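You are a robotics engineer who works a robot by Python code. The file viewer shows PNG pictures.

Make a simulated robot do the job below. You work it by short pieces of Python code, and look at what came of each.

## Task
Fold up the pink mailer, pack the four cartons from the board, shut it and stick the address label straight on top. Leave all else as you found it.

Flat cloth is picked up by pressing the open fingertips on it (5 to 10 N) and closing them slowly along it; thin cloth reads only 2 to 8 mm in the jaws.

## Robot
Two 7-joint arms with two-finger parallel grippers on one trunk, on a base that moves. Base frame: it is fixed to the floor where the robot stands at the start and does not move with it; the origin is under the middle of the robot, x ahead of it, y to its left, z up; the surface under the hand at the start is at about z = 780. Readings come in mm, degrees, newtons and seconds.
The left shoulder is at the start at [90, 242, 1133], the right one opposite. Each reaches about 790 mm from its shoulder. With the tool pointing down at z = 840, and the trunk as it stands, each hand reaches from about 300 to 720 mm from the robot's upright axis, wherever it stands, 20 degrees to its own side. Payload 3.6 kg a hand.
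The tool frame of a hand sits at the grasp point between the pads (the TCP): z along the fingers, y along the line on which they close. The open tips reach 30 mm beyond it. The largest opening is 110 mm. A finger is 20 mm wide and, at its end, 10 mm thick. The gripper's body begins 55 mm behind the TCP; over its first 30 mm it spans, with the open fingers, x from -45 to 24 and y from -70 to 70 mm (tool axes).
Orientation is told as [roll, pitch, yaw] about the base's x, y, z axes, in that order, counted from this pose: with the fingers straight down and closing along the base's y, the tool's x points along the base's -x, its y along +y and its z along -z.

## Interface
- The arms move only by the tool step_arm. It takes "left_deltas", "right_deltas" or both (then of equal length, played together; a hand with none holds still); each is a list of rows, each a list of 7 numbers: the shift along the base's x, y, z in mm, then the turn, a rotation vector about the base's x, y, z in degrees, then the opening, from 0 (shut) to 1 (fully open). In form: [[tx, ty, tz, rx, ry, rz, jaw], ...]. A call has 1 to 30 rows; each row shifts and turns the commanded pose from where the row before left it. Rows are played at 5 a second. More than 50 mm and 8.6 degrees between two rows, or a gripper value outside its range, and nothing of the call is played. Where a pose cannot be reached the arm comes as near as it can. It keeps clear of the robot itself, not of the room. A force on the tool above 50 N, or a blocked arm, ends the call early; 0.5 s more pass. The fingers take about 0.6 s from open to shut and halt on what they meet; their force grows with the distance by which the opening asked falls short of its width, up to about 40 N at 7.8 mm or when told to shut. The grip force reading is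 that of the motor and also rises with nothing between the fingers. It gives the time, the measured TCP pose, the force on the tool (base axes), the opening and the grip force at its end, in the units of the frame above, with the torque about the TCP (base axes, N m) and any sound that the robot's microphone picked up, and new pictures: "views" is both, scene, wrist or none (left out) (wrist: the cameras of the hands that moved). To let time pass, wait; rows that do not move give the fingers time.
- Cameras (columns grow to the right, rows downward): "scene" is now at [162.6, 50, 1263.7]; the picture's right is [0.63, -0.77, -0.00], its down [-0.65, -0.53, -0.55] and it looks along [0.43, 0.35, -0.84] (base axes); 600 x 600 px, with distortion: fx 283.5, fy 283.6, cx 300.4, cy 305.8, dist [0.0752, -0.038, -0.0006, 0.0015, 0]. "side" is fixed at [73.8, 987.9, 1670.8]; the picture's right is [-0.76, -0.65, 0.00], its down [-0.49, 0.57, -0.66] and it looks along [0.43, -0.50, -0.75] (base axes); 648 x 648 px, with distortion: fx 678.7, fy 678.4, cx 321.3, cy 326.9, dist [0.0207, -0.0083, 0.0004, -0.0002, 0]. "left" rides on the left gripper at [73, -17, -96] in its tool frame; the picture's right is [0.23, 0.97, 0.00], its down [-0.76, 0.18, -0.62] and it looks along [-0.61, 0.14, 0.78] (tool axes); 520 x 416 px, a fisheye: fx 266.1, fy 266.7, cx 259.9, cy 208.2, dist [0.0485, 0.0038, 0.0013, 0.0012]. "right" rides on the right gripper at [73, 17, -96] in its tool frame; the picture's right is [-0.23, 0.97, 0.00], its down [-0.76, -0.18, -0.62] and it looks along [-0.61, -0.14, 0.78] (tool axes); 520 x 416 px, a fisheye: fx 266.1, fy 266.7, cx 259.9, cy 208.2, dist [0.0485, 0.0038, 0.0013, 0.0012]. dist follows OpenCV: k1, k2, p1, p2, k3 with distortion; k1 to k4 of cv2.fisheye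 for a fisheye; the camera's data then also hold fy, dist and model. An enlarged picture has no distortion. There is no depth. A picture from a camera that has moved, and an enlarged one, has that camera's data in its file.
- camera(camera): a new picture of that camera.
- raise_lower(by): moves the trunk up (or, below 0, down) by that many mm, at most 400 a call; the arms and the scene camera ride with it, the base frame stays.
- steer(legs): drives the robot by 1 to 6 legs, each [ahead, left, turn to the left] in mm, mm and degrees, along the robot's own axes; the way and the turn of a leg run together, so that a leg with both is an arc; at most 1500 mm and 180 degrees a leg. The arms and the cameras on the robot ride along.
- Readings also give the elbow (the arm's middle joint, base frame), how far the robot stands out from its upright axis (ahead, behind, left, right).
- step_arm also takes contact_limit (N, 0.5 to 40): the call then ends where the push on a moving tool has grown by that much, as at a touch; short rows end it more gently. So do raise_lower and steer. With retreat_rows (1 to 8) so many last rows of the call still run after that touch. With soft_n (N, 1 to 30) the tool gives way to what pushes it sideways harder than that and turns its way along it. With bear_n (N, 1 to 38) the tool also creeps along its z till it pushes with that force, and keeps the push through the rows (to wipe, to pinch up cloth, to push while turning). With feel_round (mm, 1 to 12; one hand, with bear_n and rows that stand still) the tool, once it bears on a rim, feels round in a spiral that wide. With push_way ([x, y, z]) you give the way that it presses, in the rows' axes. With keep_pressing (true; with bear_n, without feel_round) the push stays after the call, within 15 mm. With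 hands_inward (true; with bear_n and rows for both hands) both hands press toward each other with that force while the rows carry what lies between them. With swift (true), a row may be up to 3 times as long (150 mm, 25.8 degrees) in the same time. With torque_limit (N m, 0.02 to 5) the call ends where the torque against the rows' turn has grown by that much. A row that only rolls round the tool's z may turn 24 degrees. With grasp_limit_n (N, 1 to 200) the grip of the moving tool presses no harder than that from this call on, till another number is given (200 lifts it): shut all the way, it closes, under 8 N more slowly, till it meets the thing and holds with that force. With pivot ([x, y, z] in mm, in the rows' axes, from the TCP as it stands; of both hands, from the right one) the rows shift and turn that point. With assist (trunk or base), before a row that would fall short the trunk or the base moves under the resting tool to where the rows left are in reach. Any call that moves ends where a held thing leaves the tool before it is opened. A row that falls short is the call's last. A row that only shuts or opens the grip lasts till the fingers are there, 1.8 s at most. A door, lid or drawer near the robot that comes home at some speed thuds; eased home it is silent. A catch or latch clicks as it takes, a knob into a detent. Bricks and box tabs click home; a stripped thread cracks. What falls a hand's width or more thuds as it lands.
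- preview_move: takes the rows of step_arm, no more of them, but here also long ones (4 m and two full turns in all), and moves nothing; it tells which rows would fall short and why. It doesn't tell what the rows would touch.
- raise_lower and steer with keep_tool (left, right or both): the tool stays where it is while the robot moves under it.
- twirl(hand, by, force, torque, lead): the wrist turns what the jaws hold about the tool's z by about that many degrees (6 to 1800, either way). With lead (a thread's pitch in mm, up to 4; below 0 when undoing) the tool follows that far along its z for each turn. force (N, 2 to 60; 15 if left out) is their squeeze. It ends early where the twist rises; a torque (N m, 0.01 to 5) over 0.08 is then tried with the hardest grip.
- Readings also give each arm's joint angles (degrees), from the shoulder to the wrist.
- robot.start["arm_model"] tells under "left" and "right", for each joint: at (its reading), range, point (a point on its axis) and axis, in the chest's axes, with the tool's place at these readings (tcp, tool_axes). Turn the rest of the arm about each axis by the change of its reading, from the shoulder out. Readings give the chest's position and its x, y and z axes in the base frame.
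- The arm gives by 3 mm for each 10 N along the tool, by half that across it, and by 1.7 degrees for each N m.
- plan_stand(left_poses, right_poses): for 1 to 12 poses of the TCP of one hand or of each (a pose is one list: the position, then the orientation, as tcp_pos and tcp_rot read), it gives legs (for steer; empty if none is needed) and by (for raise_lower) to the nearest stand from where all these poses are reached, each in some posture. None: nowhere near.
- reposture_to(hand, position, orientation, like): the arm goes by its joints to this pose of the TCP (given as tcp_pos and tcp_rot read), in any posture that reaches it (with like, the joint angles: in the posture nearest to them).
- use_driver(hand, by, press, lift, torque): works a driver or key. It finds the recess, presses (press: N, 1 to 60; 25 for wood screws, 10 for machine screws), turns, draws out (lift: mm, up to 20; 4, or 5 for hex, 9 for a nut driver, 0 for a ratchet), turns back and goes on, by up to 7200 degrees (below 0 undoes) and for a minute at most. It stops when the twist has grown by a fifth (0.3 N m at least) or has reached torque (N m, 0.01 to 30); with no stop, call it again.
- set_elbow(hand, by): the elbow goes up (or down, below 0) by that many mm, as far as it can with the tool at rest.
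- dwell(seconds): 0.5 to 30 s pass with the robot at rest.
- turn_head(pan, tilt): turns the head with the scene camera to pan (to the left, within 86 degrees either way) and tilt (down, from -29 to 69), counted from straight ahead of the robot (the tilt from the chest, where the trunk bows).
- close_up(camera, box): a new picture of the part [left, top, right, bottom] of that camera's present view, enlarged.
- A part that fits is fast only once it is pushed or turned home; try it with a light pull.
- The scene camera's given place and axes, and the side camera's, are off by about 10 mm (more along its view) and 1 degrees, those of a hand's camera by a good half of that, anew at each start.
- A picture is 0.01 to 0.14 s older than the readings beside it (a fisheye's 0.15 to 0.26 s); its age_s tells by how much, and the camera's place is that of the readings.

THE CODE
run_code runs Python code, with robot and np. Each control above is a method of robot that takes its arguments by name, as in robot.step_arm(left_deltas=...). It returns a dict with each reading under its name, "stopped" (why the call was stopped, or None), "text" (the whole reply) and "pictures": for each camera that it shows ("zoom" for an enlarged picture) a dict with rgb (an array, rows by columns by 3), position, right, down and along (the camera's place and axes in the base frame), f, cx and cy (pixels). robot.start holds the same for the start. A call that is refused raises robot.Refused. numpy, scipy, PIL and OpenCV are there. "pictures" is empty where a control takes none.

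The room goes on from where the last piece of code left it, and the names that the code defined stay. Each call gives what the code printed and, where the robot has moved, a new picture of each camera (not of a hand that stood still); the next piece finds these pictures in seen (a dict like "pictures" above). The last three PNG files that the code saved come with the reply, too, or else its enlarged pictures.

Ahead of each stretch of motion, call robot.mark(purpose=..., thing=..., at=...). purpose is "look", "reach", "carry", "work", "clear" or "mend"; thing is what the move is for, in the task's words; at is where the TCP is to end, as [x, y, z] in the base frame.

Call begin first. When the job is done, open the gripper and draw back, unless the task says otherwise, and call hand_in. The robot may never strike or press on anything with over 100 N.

Request:
begin()

```text
The code runs in /workdir/runs/start0.
time_s: 0.0
left_tcp_pos: [407.6, 389.9, 1006.5]
left_tcp_rot: [0.0, 0.0, 0.0]
left_ft_force: [-0.3, -0.5, 0.3]
left_wrist_torque: [0.01, -0.02, -0.02]
left_width: 109.9
left_grasp_force: 0.1
left_joint angles: [-4.3, 116.8, 12.4, 118.8, 136.6, -87.8, 58.2]
left_elbow: [157.4, 517.0, 1267.5]
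right_tcp_pos: [495.9, 6.4, 1023.2]
right_tcp_rot: [0.0, 0.0, 0.0]
right_ft_force: [-0.1, 0.0, 0.5]
right_wrist_torque: [-0.02, 0.03, 0.02]
right_width: 109.9
right_grasp_force: 0.0
right_joint angles: [113.0, 9.7, -90.4, 85.1, -115.8, 113.1, -141.5]
right_elbow: [395.4, -264.7, 1196.3]
trunk travel left (down, up): [-250.0, 513.0]
robot x, y, heading: [-0.8, 0.2, -0.1]
stands out: [554.0, 270.0, 595.0, 323.0]
chest position: [70.6, 0.5, 1137.8]
chest axes: [[0.9805, 0.0, -0.1965], [0.0, 1.0, -0.0002], [0.1965, 0.0002, 0.9805]]
head pan, tilt: [39.2, 56.6]
at 0 s; pictures: scene, right, left, side
```

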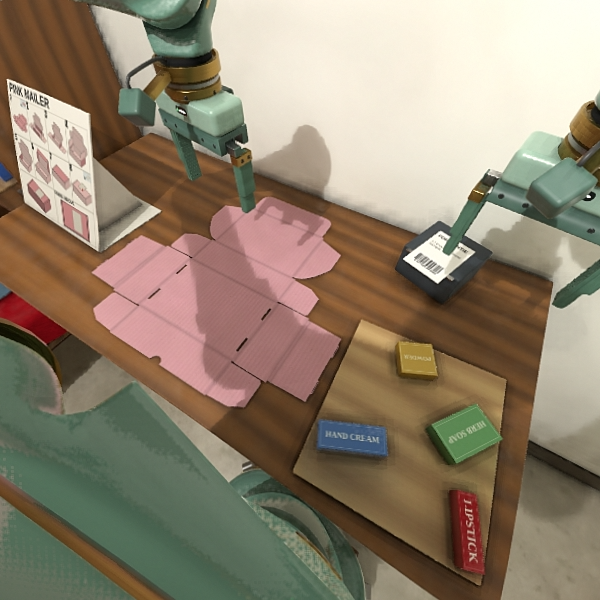

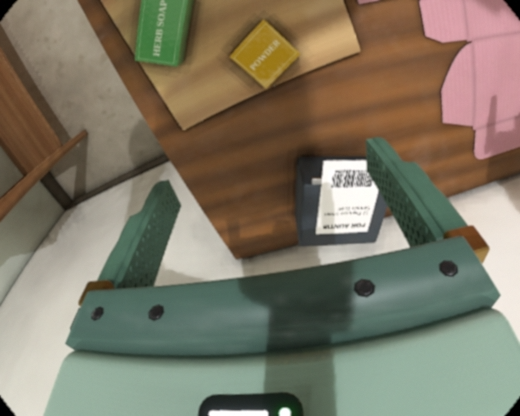

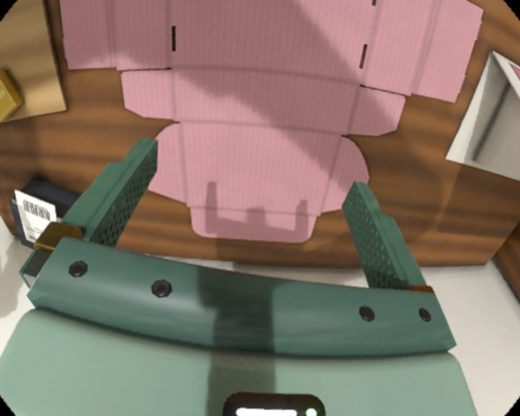

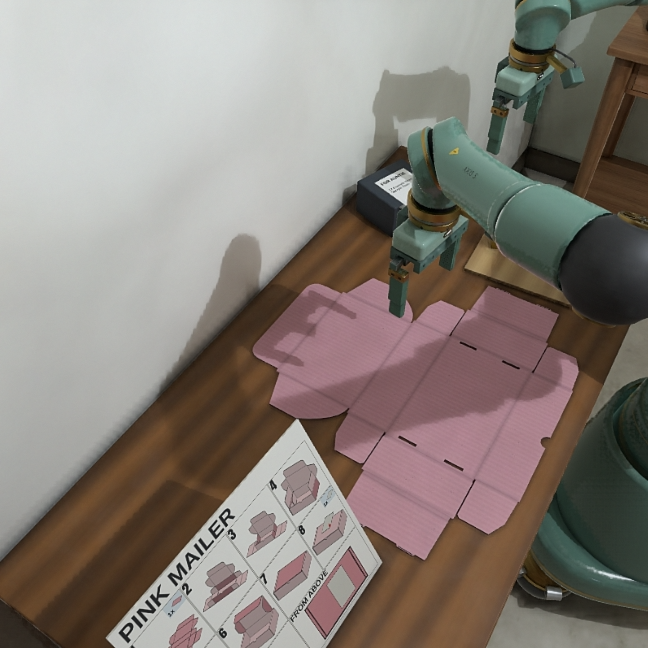

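```python
import os
print(os.getcwd())
print(robot.start.keys())
print(robot.start['arm_model'])
for k,p in robot.start['pictures'].items():
    print(k,{kk:(v if kk!='rgb' else v.shape) for kk,v in p.items()})
from PIL import Image
def save(p,name):
    Image.fromarray(np.asarray(p['rgb']).astype(np.uint8)).save(name)
r=robot.close_up(camera='side',box=[100,410,390,648]); save(r['pictures']['zoom'],'card_side.png')
r=robot.close_up(camera='scene',box=[0,70,150,260]); save(r['pictures']['zoom'],'card_scene.png')
print({kk:(v if kk!='rgb' else v.shape) for kk,v in r['pictures']['zoom'].items()})
```

```text
/workdir/runs/start0
dict_keys(['stopped', 'text', 'time_s', 'left_tcp_pos', 'left_tcp_rot', 'left_ft_force', 'left_wrist_torque', 'left_width', 'left_grasp_force', 'left_joint angles', 'left_elbow', 'right_tcp_pos', 'right_tcp_rot', 'right_ft_force', 'right_wrist_torque', 'right_width', 'right_grasp_force', 'right_joint angles', 'right_elbow', 'trunk travel left (down, up)', 'robot x, y, heading', 'stands out', 'chest position', 'chest axes', 'head pan, tilt', 'pictures', 'arm_model'])
{'left': {'at': [-4.31, 116.85, 12.43, 118.85, 136.61, -87.83, 58.24], 'range': [[-66.0, 170.0], [-23.0, 147.0], [-147.0, 147.0], [2.0, 144.0], [-164.0, 164.0], [-164.0, 164.0], [-172.0, 172.0]], 'point': [[19.3, 173.5, 0.2], [19.3, 241.5, 0.2], [22.5, 325.0, 42.4], [58.6, 517.0, 144.2], [151.7, 490.9, 146.9], [318.0, 390.0, 124.7], [328.8, 390.0, 70.8]], 'axis': [[0.0, -1.0, -0.0002], [0.9972, 0.0001, -0.0746], [-0.0337, -0.8921, -0.4505], [0.1495, 0.4412, -0.8849], [-0.8493, 0.5156, 0.1135], [-0.82, -0.4567, 0.3449], [-0.1973, -0.0006, 0.9803]], 'slides': [False, False, False, False, False, False, False], 'tcp': [355.5, 390.1, -61.6], 'tool_axes': [[-0.9803, -0.0007, -0.1973], [-0.0008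, 1.0, 0.0004], [0.1973, 0.0006, -0.9803]]}, 'right': {'at': [112.96, 9.74, -90.4, 85.15, -115.83, 113.12, -141.53], 'range': [[-66.0, 170.0], [-23.0, 147.0], [-147.0, 147.0], [2.0, 144.0], [-164.0, 164.0], [-164.0, 164.0], [-172.0, 172.0]], 'point': [[19.3, -173.9, 0.1], [19.3, -241.9, 0.1], [104.2, -257.8, 36.2], [307.0, -266.0, 122.0], [354.6, -184.2, 141.5], [400.6, 5.3, 159.6], [411.4, 5.3, 105.6]], 'axis': [[0.0, -1.0, -0.0002], [0.3906, 0.0002, -0.9206], [0.9073, -0.1693, 0.3849], [-0.3895, 0.0066, 0.921], [0.2347, 0.9677, 0.0923], [-0.4299, 0.678, -0.5963], [0.1966, 0.0001, -0.9805]], 'slides': [False, False, False, False, False, False, False], 'tcp': [437.9, 5.4, -26.7], 'tool_axes': [[-0.9805, -0.0001, -0.1966], [-0.0001, 1.0, 0.0], [0.1966, 0.0001, -0.9805]]}}
scene {'position': array([ 162.6,   50. , 1263.7]), 'right': array([ 6.320e-01, -7.749e-01, -2.000e-04]), 'down': array([-0.6475, -0.528 , -0.5495]), 'along': array([ 0.4257,  0.3475, -0.8355]), 'f': 283.5, 'cx': 300.4, 'cy': 305.8, 'fy': 283.6, 'dist': array([ 0.0752, -0.038 , -0.0006,  0.0015,  0.    ]), 'model': 'radial', 'age_s': 0.076, 'rgb': (600, 600, 3)}
right {'position': array([ 422.9,   22.8, 1119.1]), 'right': array([ 2.265e-01,  9.740e-01, -1.000e-04]), 'down': array([ 0.7618, -0.1771,  0.6231]), 'along': array([ 0.607 , -0.1413, -0.7821]), 'f': 266.1, 'cx': 259.9, 'cy': 208.2, 'fy': 266.7, 'dist': array([0.0485, 0.0038, 0.0013, 0.0012]), 'model': 'fisheye', 'age_s': 0.218, 'rgb': (416, 520, 3)}
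left {'position': array([ 335.3,  373.1, 1101.4]), 'right': array([-2.277e-01,  9.738e-01,  4.000e-04]), 'down': array([0.7618, 0.1779, 0.6228]), 'along': array([ 0.6064,  0.1421, -0.7824]), 'f': 266.1, 'cx': 259.9, 'cy': 208.2, 'fy': 266.7, 'dist': array([0.0485, 0.0038, 0.0013, 0.0012]), 'model': 'fisheye', 'age_s': 0.179, 'rgb': (416, 520, 3)}
side {'position': array([  73.8,  987.9, 1670.8]), 'right': array([-0.7559, -0.6546,  0.    ]), 'down': array([-0.493 ,  0.5693, -0.658 ]), 'along': array([ 0.4307, -0.4974, -0.7531]), 'f': 678.7, 'cx': 321.3, 'cy': 326.9, 'fy': 678.4, 'dist': array([ 0.0207, -0.0083,  0.0004, -0.0002,  0.    ]), 'model': 'radial', 'age_s': 0.088, 'rgb': (648, 648, 3)}
{'position': array([ 162.6,   50. , 1263.7]), 'right': array([ 6.320e-01, -7.749e-01, -2.000e-04]), 'down': array([-0.6475, -0.528 , -0.5495]), 'along': array([ 0.4257,  0.3475, -0.8355]), 'f': 901.6, 'cx': 1004.8, 'cy': 740.2, 'age_s': 0.076, 'rgb': (600, 600, 3)}
at 0 s; pictures: card_side.png, card_scene.png
```

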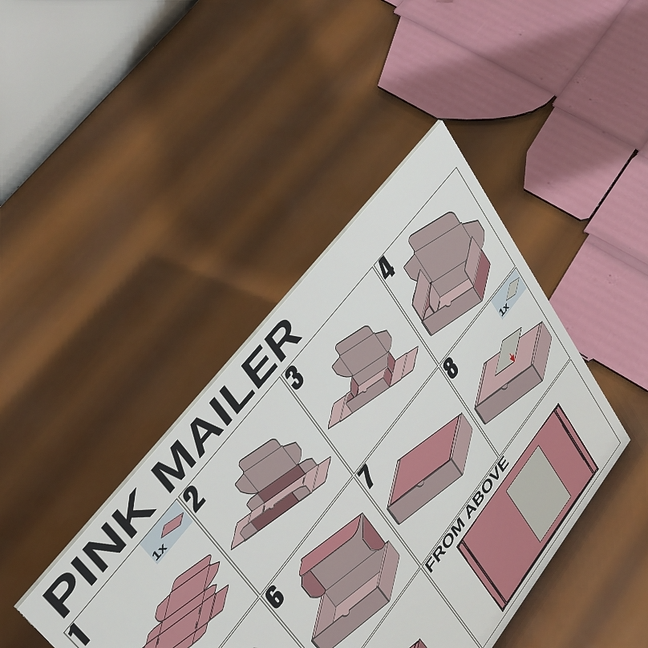

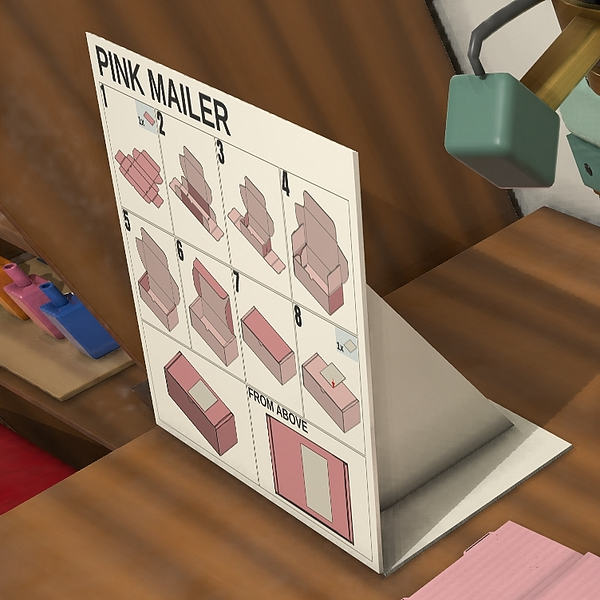

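```python
import cv2
def proj(p,X):
    X=np.atleast_2d(np.asarray(X,float))
    d=X-p['position']
    c=np.stack([d@p['right'],d@p['down'],d@p['along']],1)
    f=p['f'];fy=p.get('fy',f)
    m=p.get('model',None)
    if m=='fisheye':
        r=np.hypot(c[:,0],c[:,1]);th=np.arctan2(r,c[:,2]);k=p['dist']
        td=th*(1+k[0]*th**2+k[1]*th**4+k[2]*th**6+k[3]*th**8)
        s=td/np.maximum(r,1e-9)
        x=c[:,0]*s;y=c[:,1]*s
    else:
        x=c[:,0]/c[:,2];y=c[:,1]/c[:,2]
        if m=='radial':
            k1,k2,p1,p2,k3=p['dist'];r2=x*x+y*y
            rad=1+k1*r2+k2*r2*r2+k3*r2**3
            x,y=x*rad+2*p1*x*y+p2*(r2+2*x*x),y*rad+p1*(r2+2*y*y)+2*p2*x*y
    return np.stack([f*x+p['cx'],fy*y+p['cy']],1)
def ray(p,uv):
    uv=np.atleast_2d(np.asarray(uv,float))
    f=p['f'];fy=p.get('fy',f);m=p.get('model',None)
    K=np.array([[f,0,p['cx']],[0,fy,p['cy']],[0,0,1.]])
    if m=='fisheye':
        n=cv2.fisheye.undistortPoints(uv.reshape(-1,1,2),K,np.array(p['dist'],float)).reshape(-1,2)
    elif m=='radial':
        n=cv2.undistortPointsIter(uv.reshape(-1,1,2),K,np.array(p['dist'],float),None,None,(3,100,1e-9)).reshape(-1,2)
    else:
        n=(uv-[p['cx'],p['cy']])/[f,fy]
    d=n[:,:1]*p['right']+n[:,1:]*p['down']+p['along']
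    return d/np.linalg.norm(d,axis=1,keepdims=True)
def onz(p,uv,z):
    d=ray(p,uv);t=(z-p['position'][2])/d[:,2]
    return p['position']+d*t[:,None]
def zoom(cam,box):
    return robot.close_up(camera=cam,box=[int(b) for b in box])['pictures']['zoom']
zs=zoom('side',[100,410,390,648])
zc=zoom('scene',[0,70,150,260])
# rectification
def rect(p,quad,W,H):
    M=cv2.getPerspectiveTransform(np.float32(quad),np.float32([[0,0],[W,0],[W,H],[0,H]]))
    return cv2.warpPerspective(np.asarray(p['rgb']).astype(np.uint8),M,(W,H),flags=cv2.INTER_CUBIC)
im=rect(zc,[[86,33],[357,151],[383,574],[157,424]],1200,1100)
Image.fromarray(im).save('card_rect.png')
z=zoom('side',[255,440,365,550]);save(z,'c1.png')
z=zoom('side',[170,510,300,648]);save(z,'c2.png')
```

```text
at 0 s; pictures: card_rect.png, c1.png, c2.png
```

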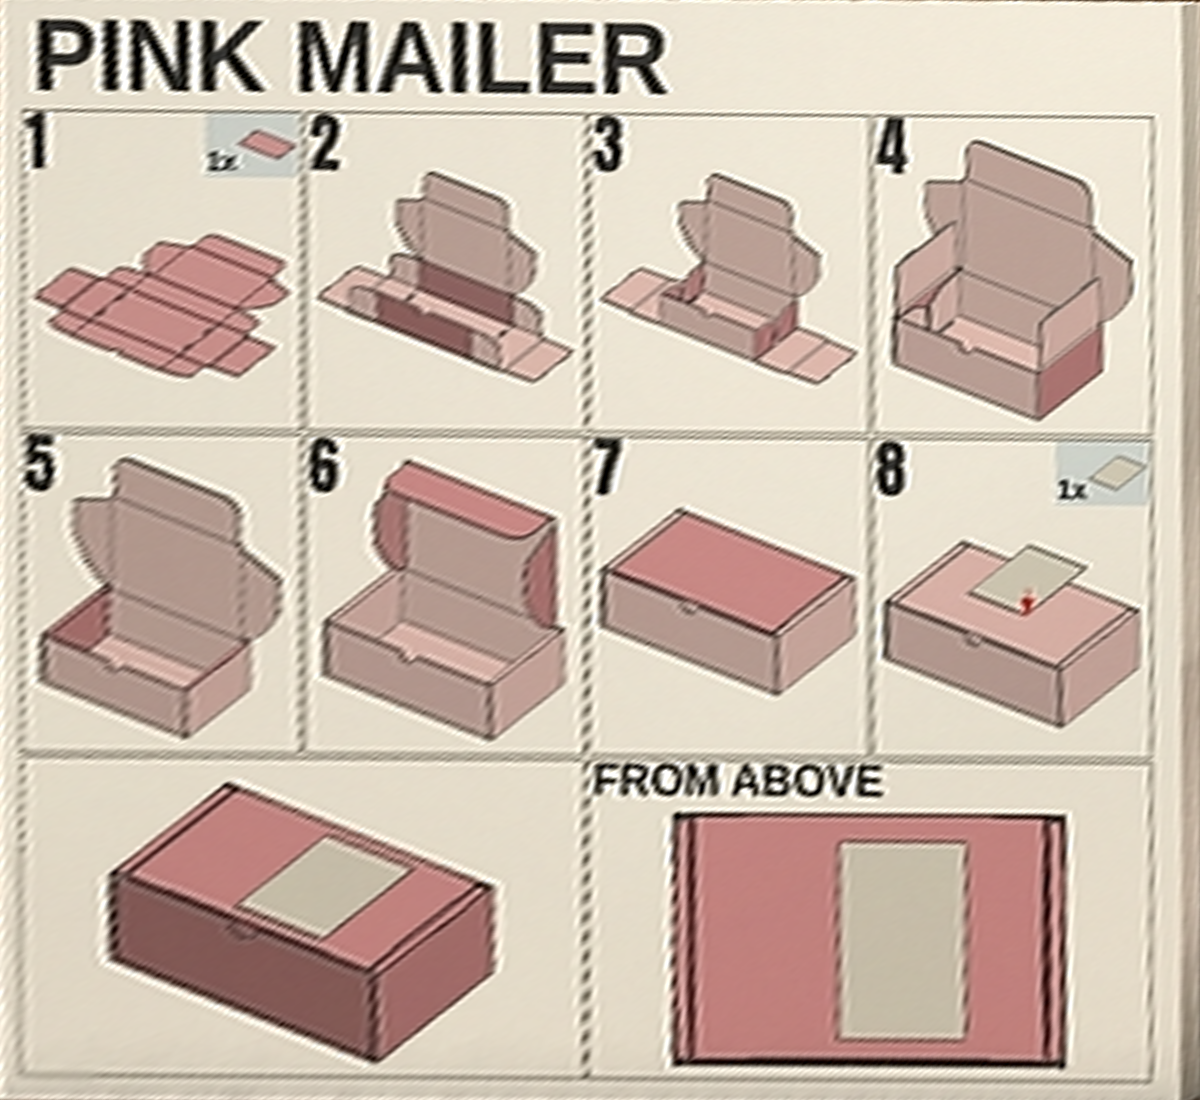

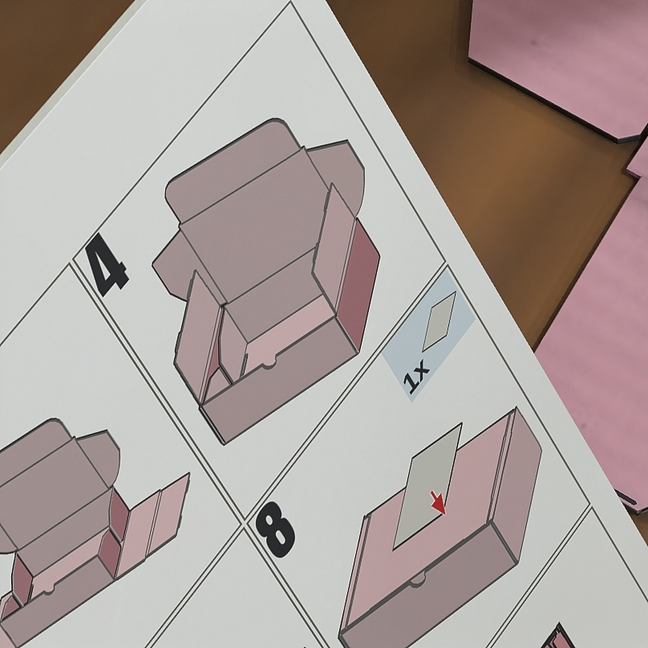

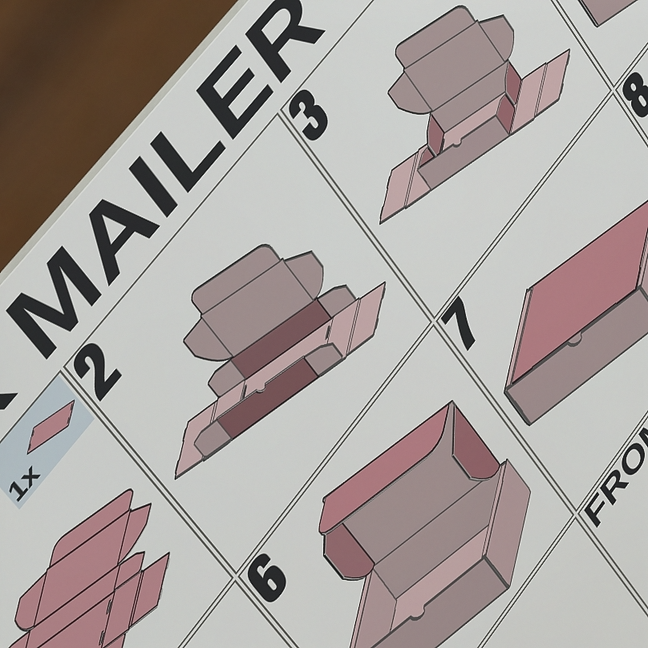

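```python
def ortho(p,x0,x1,y0,y1,z,s=2.0,grid=50,label=True):
    # top view: image up = +x, image left = +y
    H=int((x1-x0)*s);W=int((y1-y0)*s)
    xs=x1-(np.arange(H)+.5)/s; ys=y1-(np.arange(W)+.5)/s
    X,Y=np.meshgrid(xs,ys,indexing='ij')
    P=np.stack([X.ravel(),Y.ravel(),np.full(X.size,z)],1)
    uv=proj(p,P).astype(np.float32)
    im=cv2.remap(np.ascontiguousarray(np.asarray(p['rgb']).astype(np.uint8)),uv[:,0].reshape(H,W),uv[:,1].reshape(H,W),cv2.INTER_CUBIC)
    if grid:
        for x in np.arange(np.ceil(x0/grid)*grid,x1,grid):
            r=int((x1-x)*s)
            cv2.line(im,(0,r),(12,r),(0,255,255),1);cv2.putText(im,str(int(x)),(14,r+4),0,0.4,(0,255,255),1)
            for y in np.arange(np.ceil(y0/grid)*grid,y1,grid):
                c=int((y1-y)*s);cv2.drawMarker(im,(c,r),(0,255,255),0,5,1)
        for y in np.arange(np.ceil(y0/grid)*grid,y1,grid):
            c=int((y1-y)*s)
            cv2.line(im,(c,0),(c,12),(0,255,255),1);cv2.putText(im,str(int(y)),(c-12,24),0,0.4,(0,255,255),1)
    return im
def sv(im,name): Image.fromarray(im).save(name)
z1=zoom('scene',[80,170,360,450]); z2=zoom('side',[240,250,590,600])
sv(ortho(z1,200,750,100,700,782),'o1.png')
sv(ortho(z2,200,750,100,700,782),'o2.png')
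sv(ortho(robot.start['pictures']['left'],200,750,100,700,782),'o3.png')
```

```text
at 0 s; pictures: o1.png, o2.png, o3.png
```

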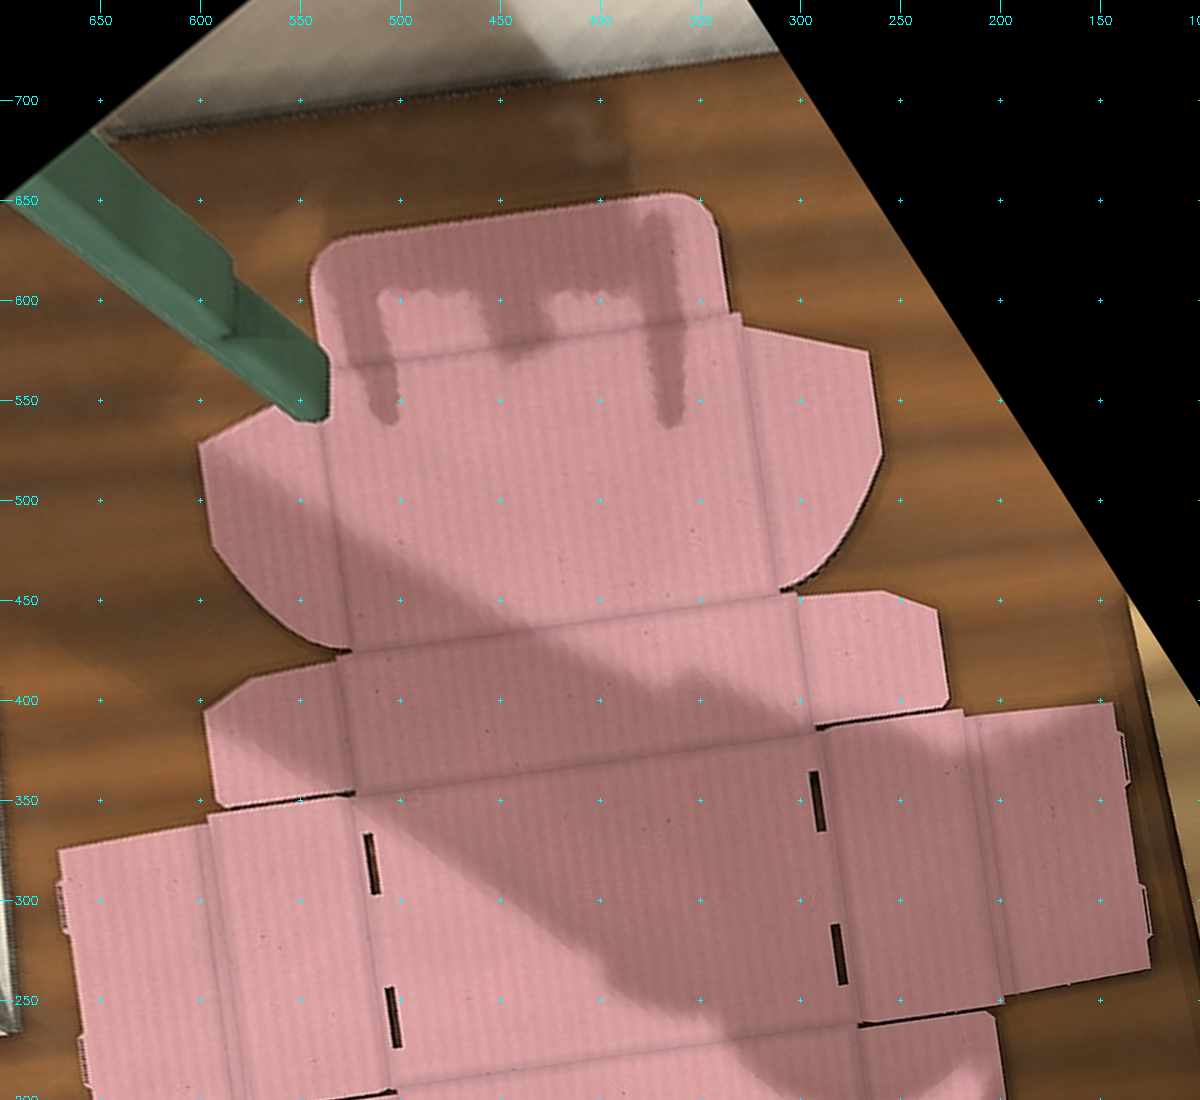

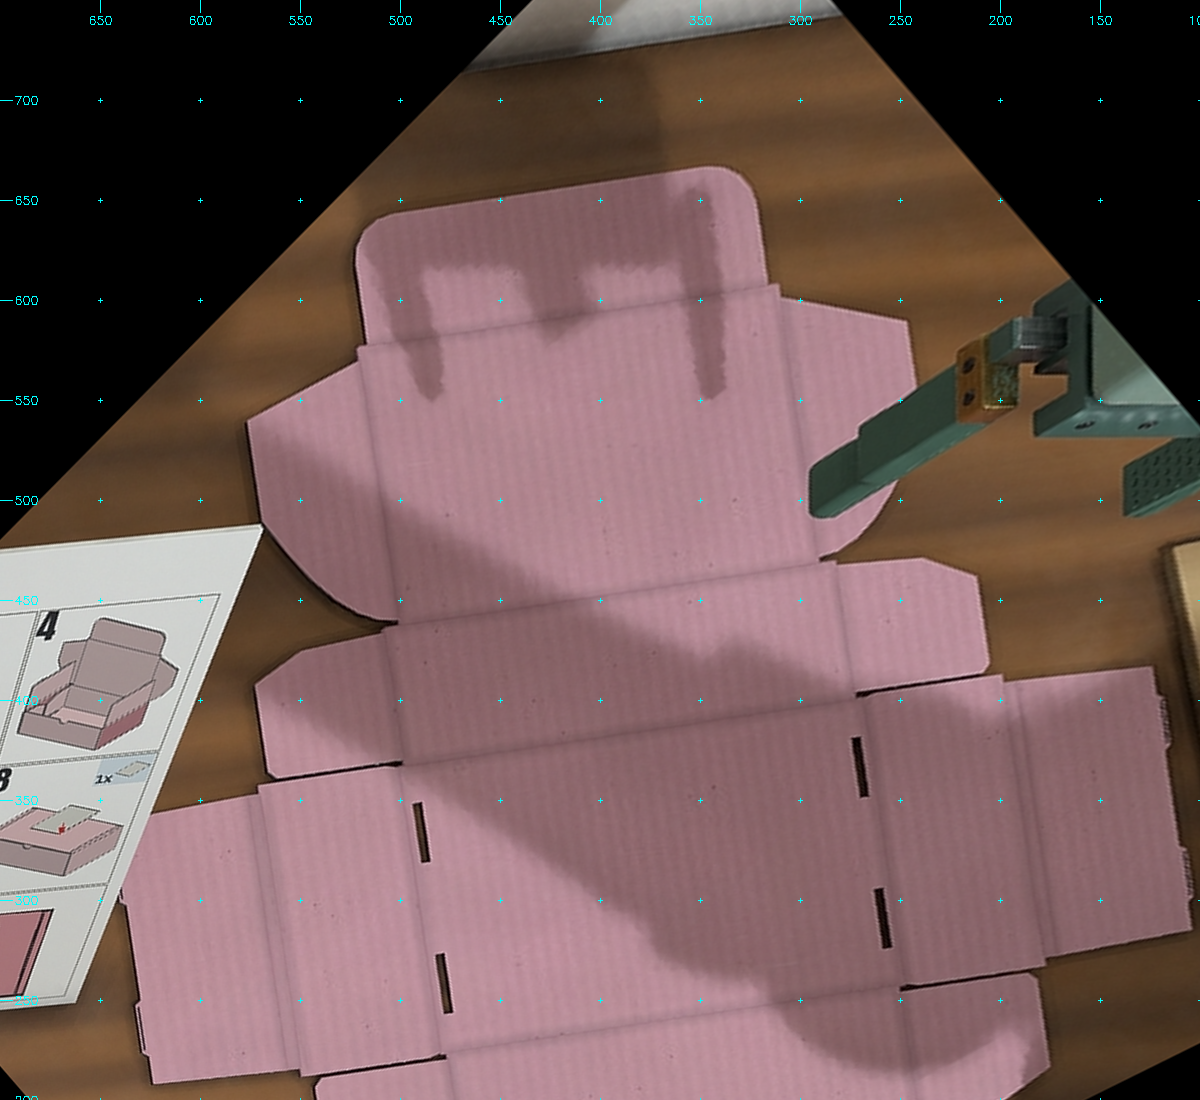

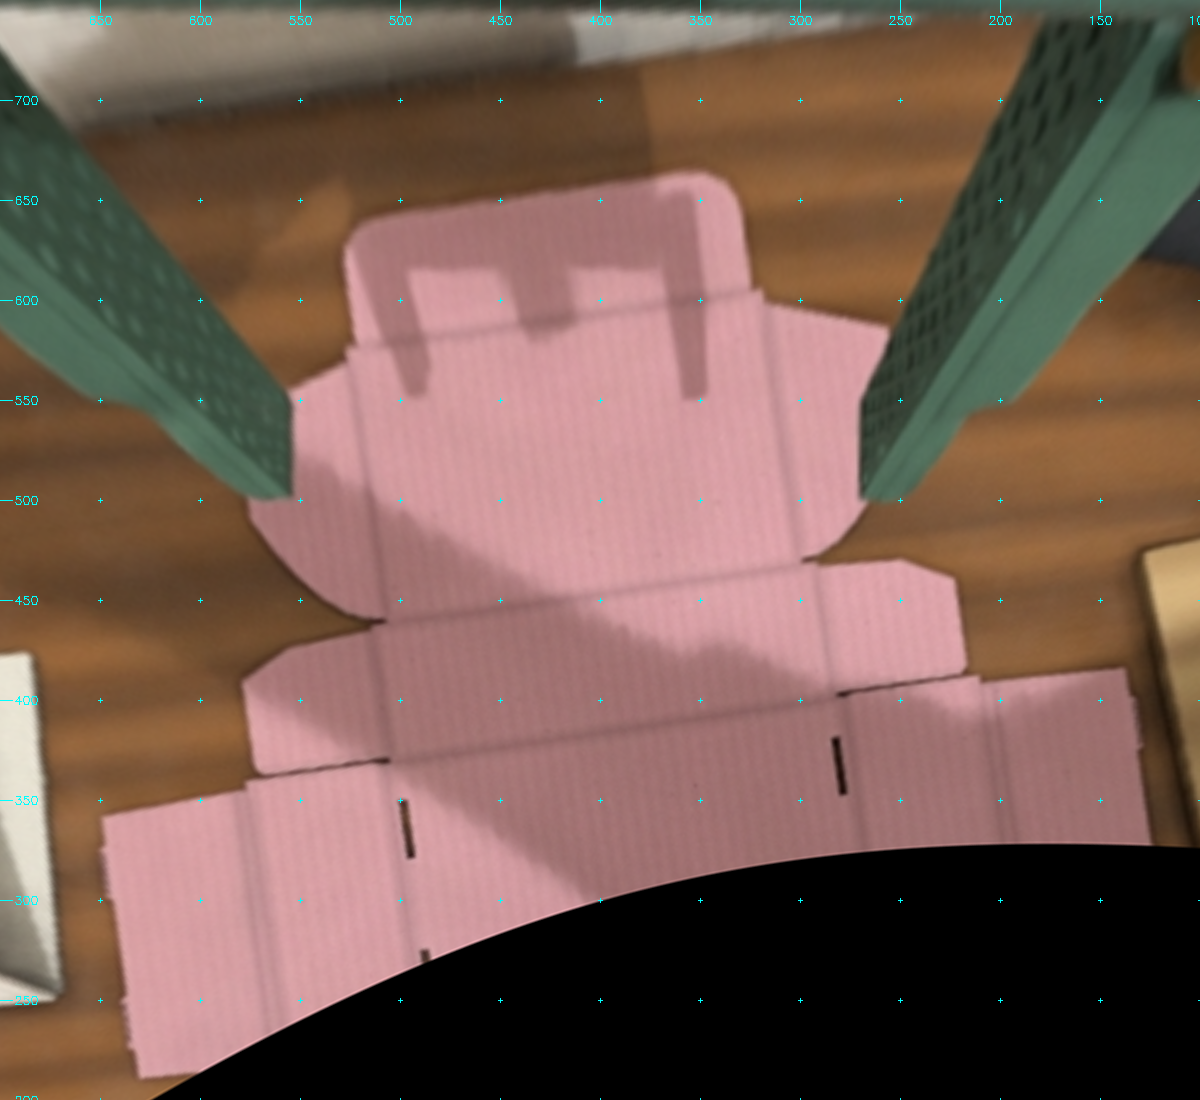

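```python
S0=robot.start['pictures']
sv(ortho(S0['scene'],0,850,-300,900,782,s=1.1),'o1.png')
z=zoom('scene',[385,205,505,325]);save(z,'disp1.png')
z=zoom('side',[335,140,445,250]);save(z,'disp2.png')
```

```text
at 0 s; pictures: o1.png, disp1.png, disp2.png
```

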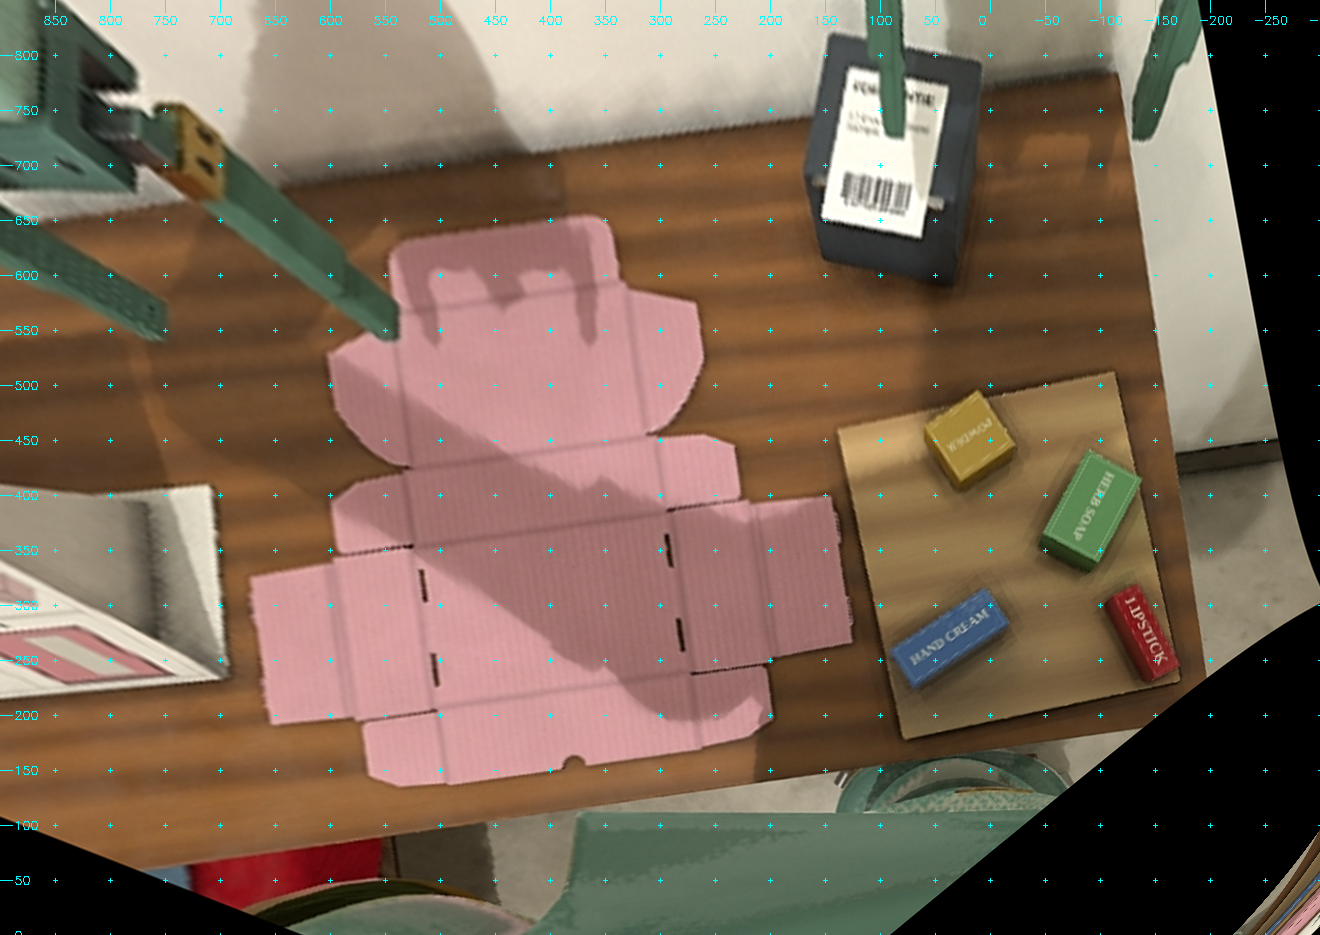

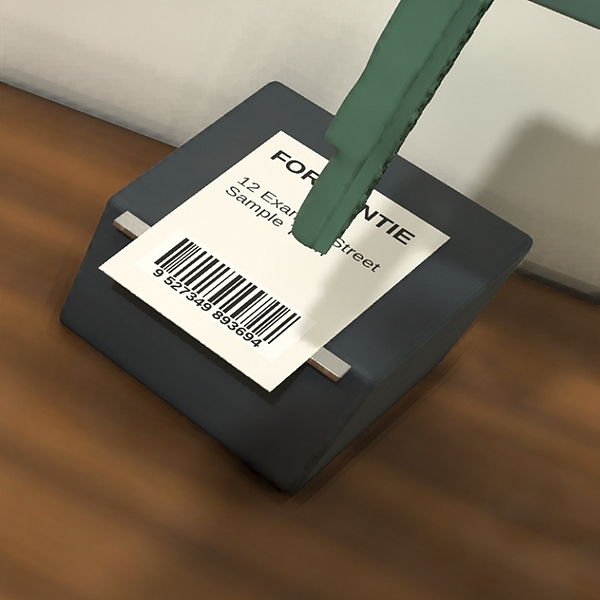

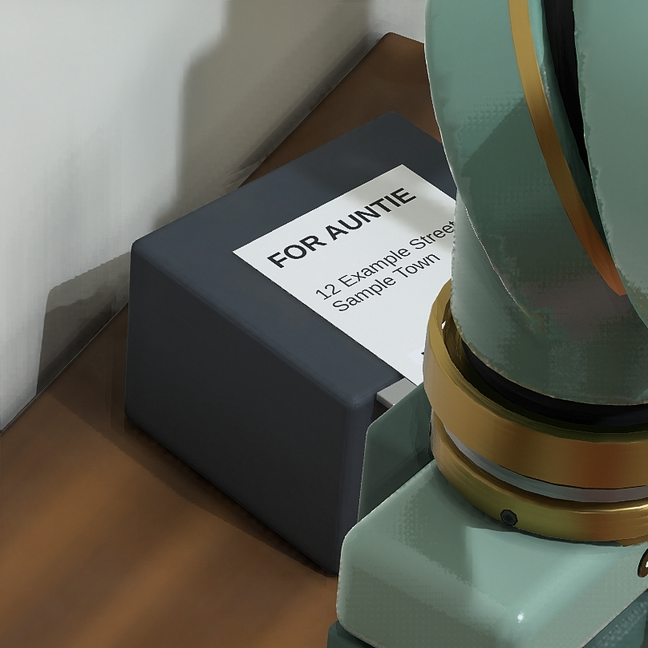

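```python
z=zoom('side',[340,470,448,578]);save(z,'a.png')
z=zoom('side',[440,440,548,548]);save(z,'b.png')
z=zoom('side',[245,320,353,428]);save(z,'c.png')
```

```text
at 0 s; pictures: a.png, b.png, c.png
```

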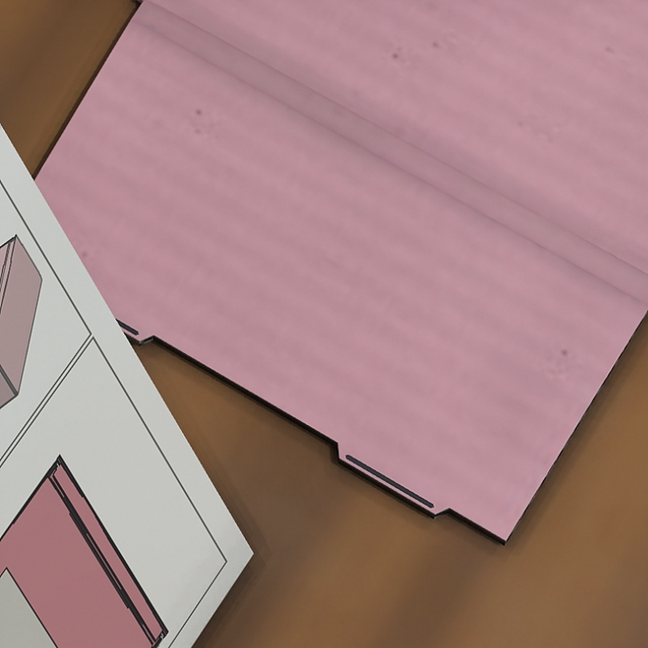

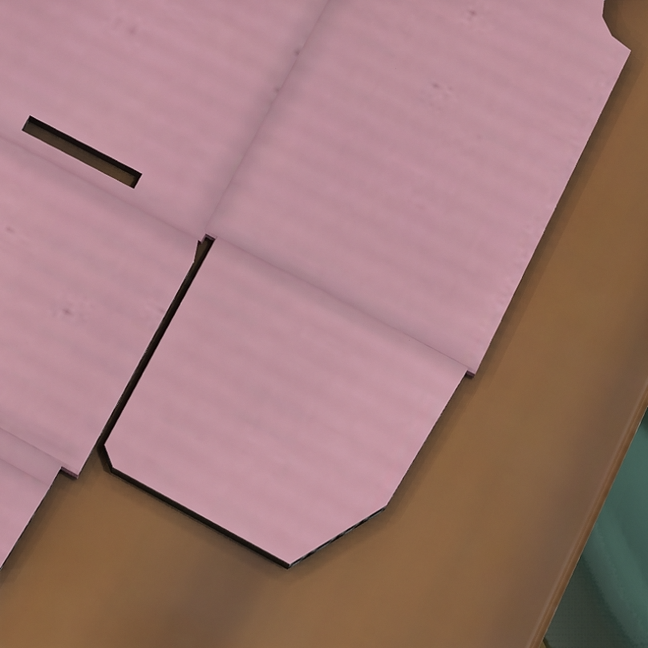

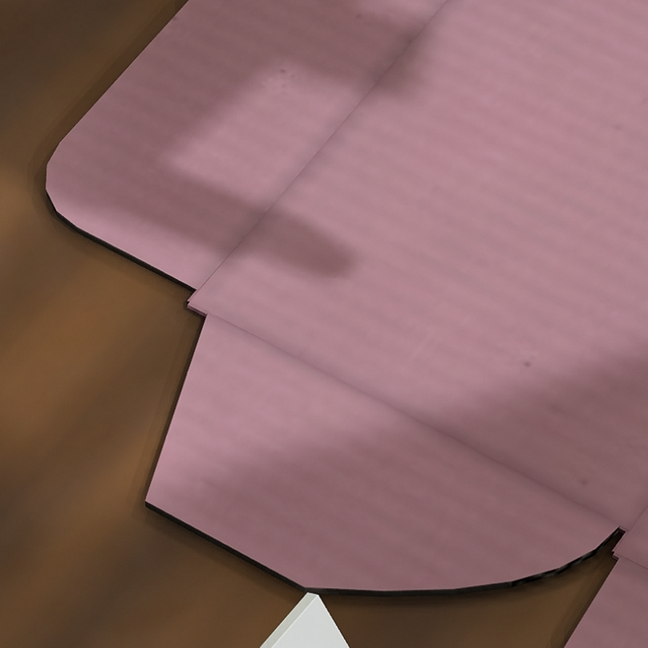

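```python
z=zoom('scene',[255,315,355,415]);save(z,'a.png')
z=zoom('scene',[130,320,260,420]);save(z,'b.png')
z=zoom('scene',[290,310,530,590]);save(z,'c.png')
```

```text
at 0 s; pictures: a.png, b.png, c.png
```

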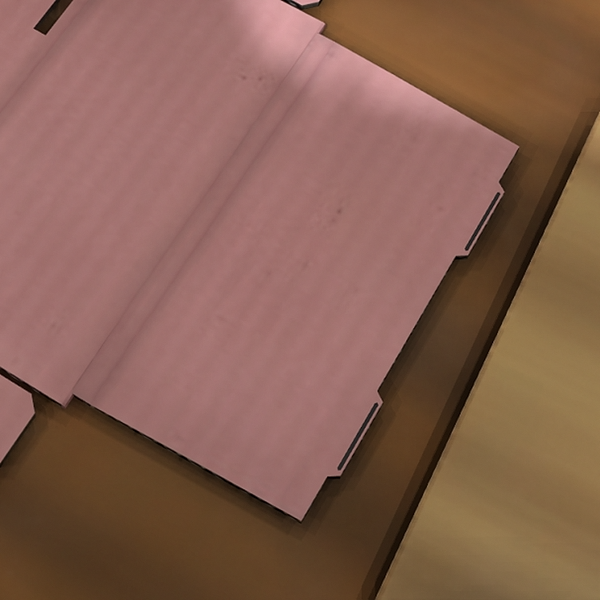

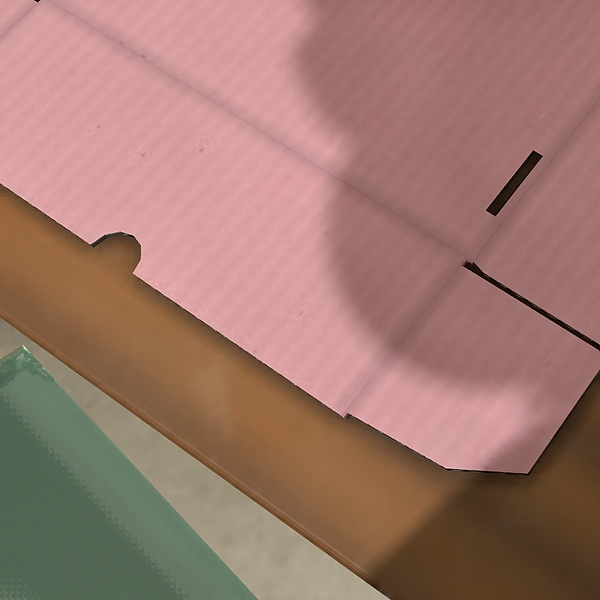

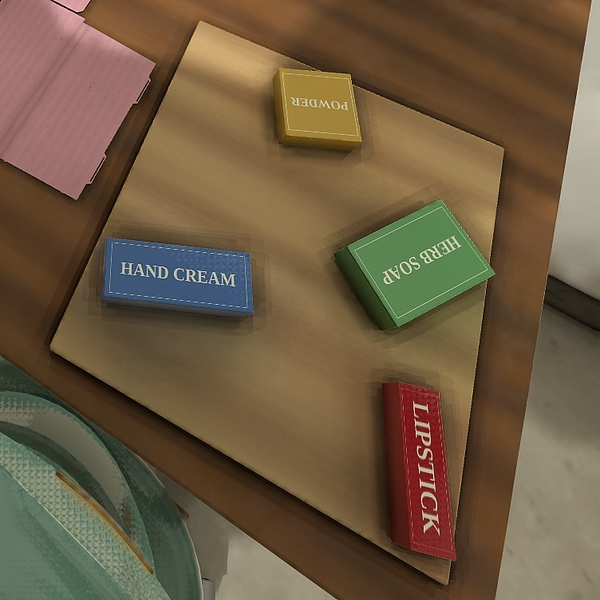

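```python
from scipy.spatial.transform import Rotation as Rot
R0=np.diag([-1.,1,-1])
def rpy2R(rpy): return Rot.from_euler('xyz',rpy,degrees=True).as_matrix()@R0
def R2rpy(R): return Rot.from_matrix(R@R0.T).as_euler('xyz',degrees=True)
def zoom_at(cam,X,half,pics=None):
    p=(pics or S0)[cam]
    u,v=proj(p,X)[0]
    H,W=p['rgb'].shape[:2]
    l=int(np.clip(u-half,0,W-2*half));t=int(np.clip(v-half,0,H-2*half))
    return zoom(cam,[l,t,l+2*half,t+2*half])
def draw(p,pts,col=(0,255,255),im=None,size=6):
    if im is None: im=np.ascontiguousarray(np.asarray(p['rgb']).astype(np.uint8))
    for u,v in proj(p,pts):
        if abs(u)<1e4 and abs(v)<1e4: cv2.drawMarker(im,(int(round(u)),int(round(v))),col,0,size,1)
    return im
def tipcorners(pos,R,w):
    out=[]
    for s in (1,-1):
        for x in (-10,10):
            for y in (w/2,w/2+10):
                out.append(np.array(pos)+R@np.array([x,s*y,30]))
    return np.array(out)
st=robot.start
TL=tipcorners(st['left_tcp_pos'],rpy2R(st['left_tcp_rot']),st['left_width'])
TR=tipcorners(st['right_tcp_pos'],rpy2R(st['right_tcp_rot']),st['right_width'])
Z={}
Z['scL']=zoom('scene',[170,125,270,225])
Z['scR1']=zoom('scene',[410,195,510,295])
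Z['scR2']=zoom('scene',[500,235,600,335])
Z['sdL']=zoom('side',[370,225,478,333])
Z['sdR']=zoom('side',[460,70,568,178])
sv(np.hstack([draw(Z['scL'],TL),draw(Z['scR1'],TR),draw(Z['scR2'],TR)]),'a.png')
sv(np.hstack([draw(Z['sdL'],TL),draw(Z['sdR'],TR)]),'b.png')
Z['hL']=zoom('left',[110,40,410,280]);Z['hR']=zoom('right',[110,40,410,280])
sv(np.hstack([draw(Z['hL'],TL),draw(Z['hR'],TR)]),'c.png')
print(Z['hL']['rgb'].shape)
```

```text
(520, 520, 3)
at 0 s; pictures: a.png, b.png, c.png
```

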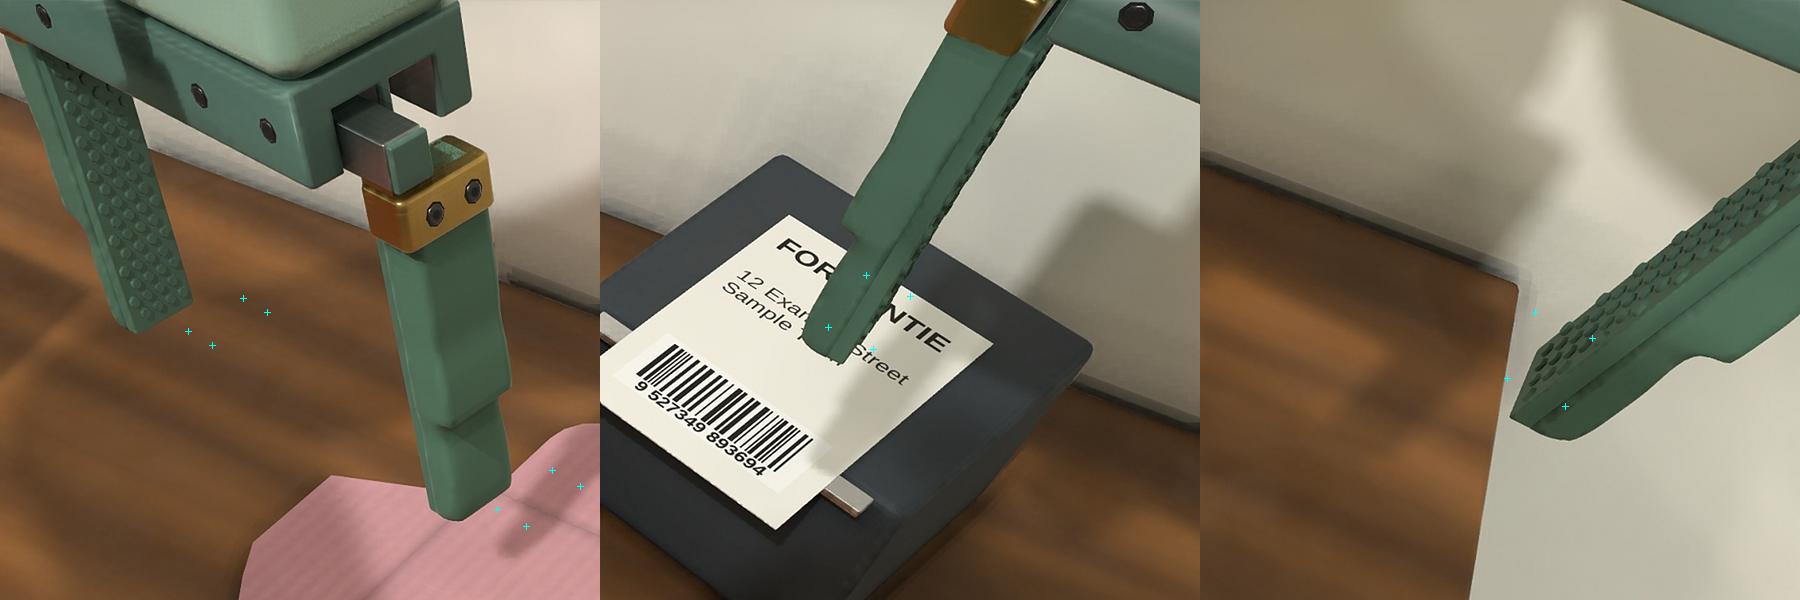

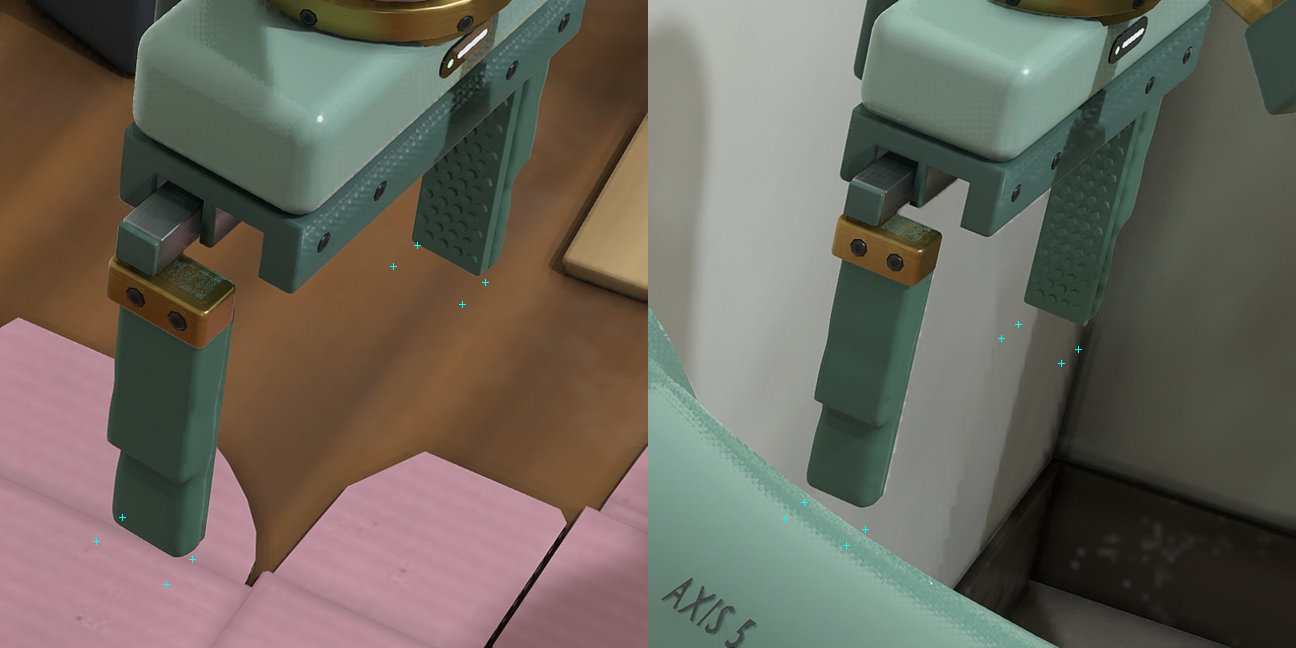

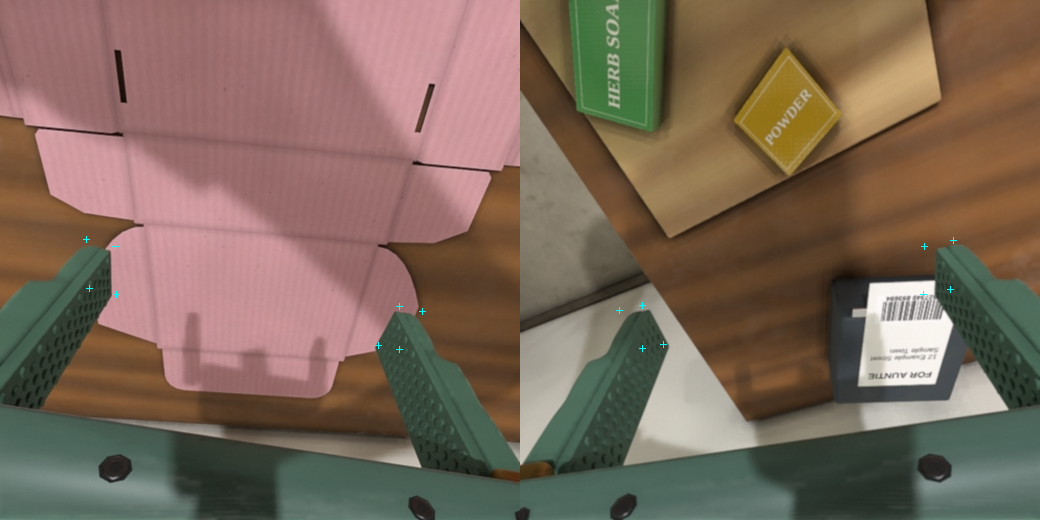

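```python
def o2w(c,r): return np.array([750-r/2,700-c/2,782.])
F={
'RiB':((1113,703),(1152,667),(1125,669)),
'RiF':((1150,968),(1191,930),None),
'RoB':((962,709),(1002,675),(979,676)),
'RoF':((1004,1003),(1046,965),None),
'LiB':((59,850),None,(103,817)),
'LiF':((97,1118),(153,1084),(139,1077)),
'LoB':((208,815),(259,786),(247,781)),
'LoF':((248,1110),(301,1076),None),
'ReB1':((937,609),(977,575),(955,579)),
'ReB2':((884,591),(923,558),(903,560)),
'LeB1':((204,712),(255,685),(242,681)),
'LeB2':((250,677),(301,650),(289,648)),
'Rd':((868,352),(907,321),(888,326)),
'Ld':((199,443),(246,421),None),
'lidR':((740,312),(779,284),(762,289)),
'lidL':(None,(358,346),(346,347)),
'ReF1':((1008,1107),(1050,1067),None),
}
def pinkness(rgb):
    a=np.asarray(rgb).astype(np.float32)
    return a[...,2]
OBS={}
tiles=[]
for name,tr in F.items():
    row=[]
    for cam,cr in zip(('scene','side','left'),tr):
        if cr is None: row.append(np.zeros((120,120,3),np.uint8));continue
        X=o2w(*cr)
        z=zoom_at(cam,X,{'scene':50,'side':54,'left':44}[cam])
        u,v=proj(z,X)[0]
        g=cv2.GaussianBlur(pinkness(z['rgb']),(0,0),1.0)
        c=np.float32([[[u,v]]]);w=9
        cv2.cornerSubPix(g,c,(w,w),(-1,-1),(3,50,0.01))
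        uu,vv=c[0,0]
        OBS[(name,cam)]=(z,np.array([uu,vv],float))
        M=np.float32([[3,0,60-3*uu],[0,3,60-3*vv]])
        t=cv2.warpAffine(np.asarray(z['rgb']).astype(np.uint8),M,(120,120),flags=cv2.INTER_CUBIC)
        cv2.drawMarker(t,(60,60),(0,255,255),0,8,1);cv2.putText(t,name+cam[:2],(2,12),0,0.4,(255,255,0),1)
        row.append(t)
    tiles.append(np.vstack(row))
tiles.append(np.zeros_like(tiles[0]))
sv(np.vstack([np.hstack(tiles[:9]),np.hstack(tiles[9:18])]),'a.png')
```

```text
at 0 s; pictures: a.png
```

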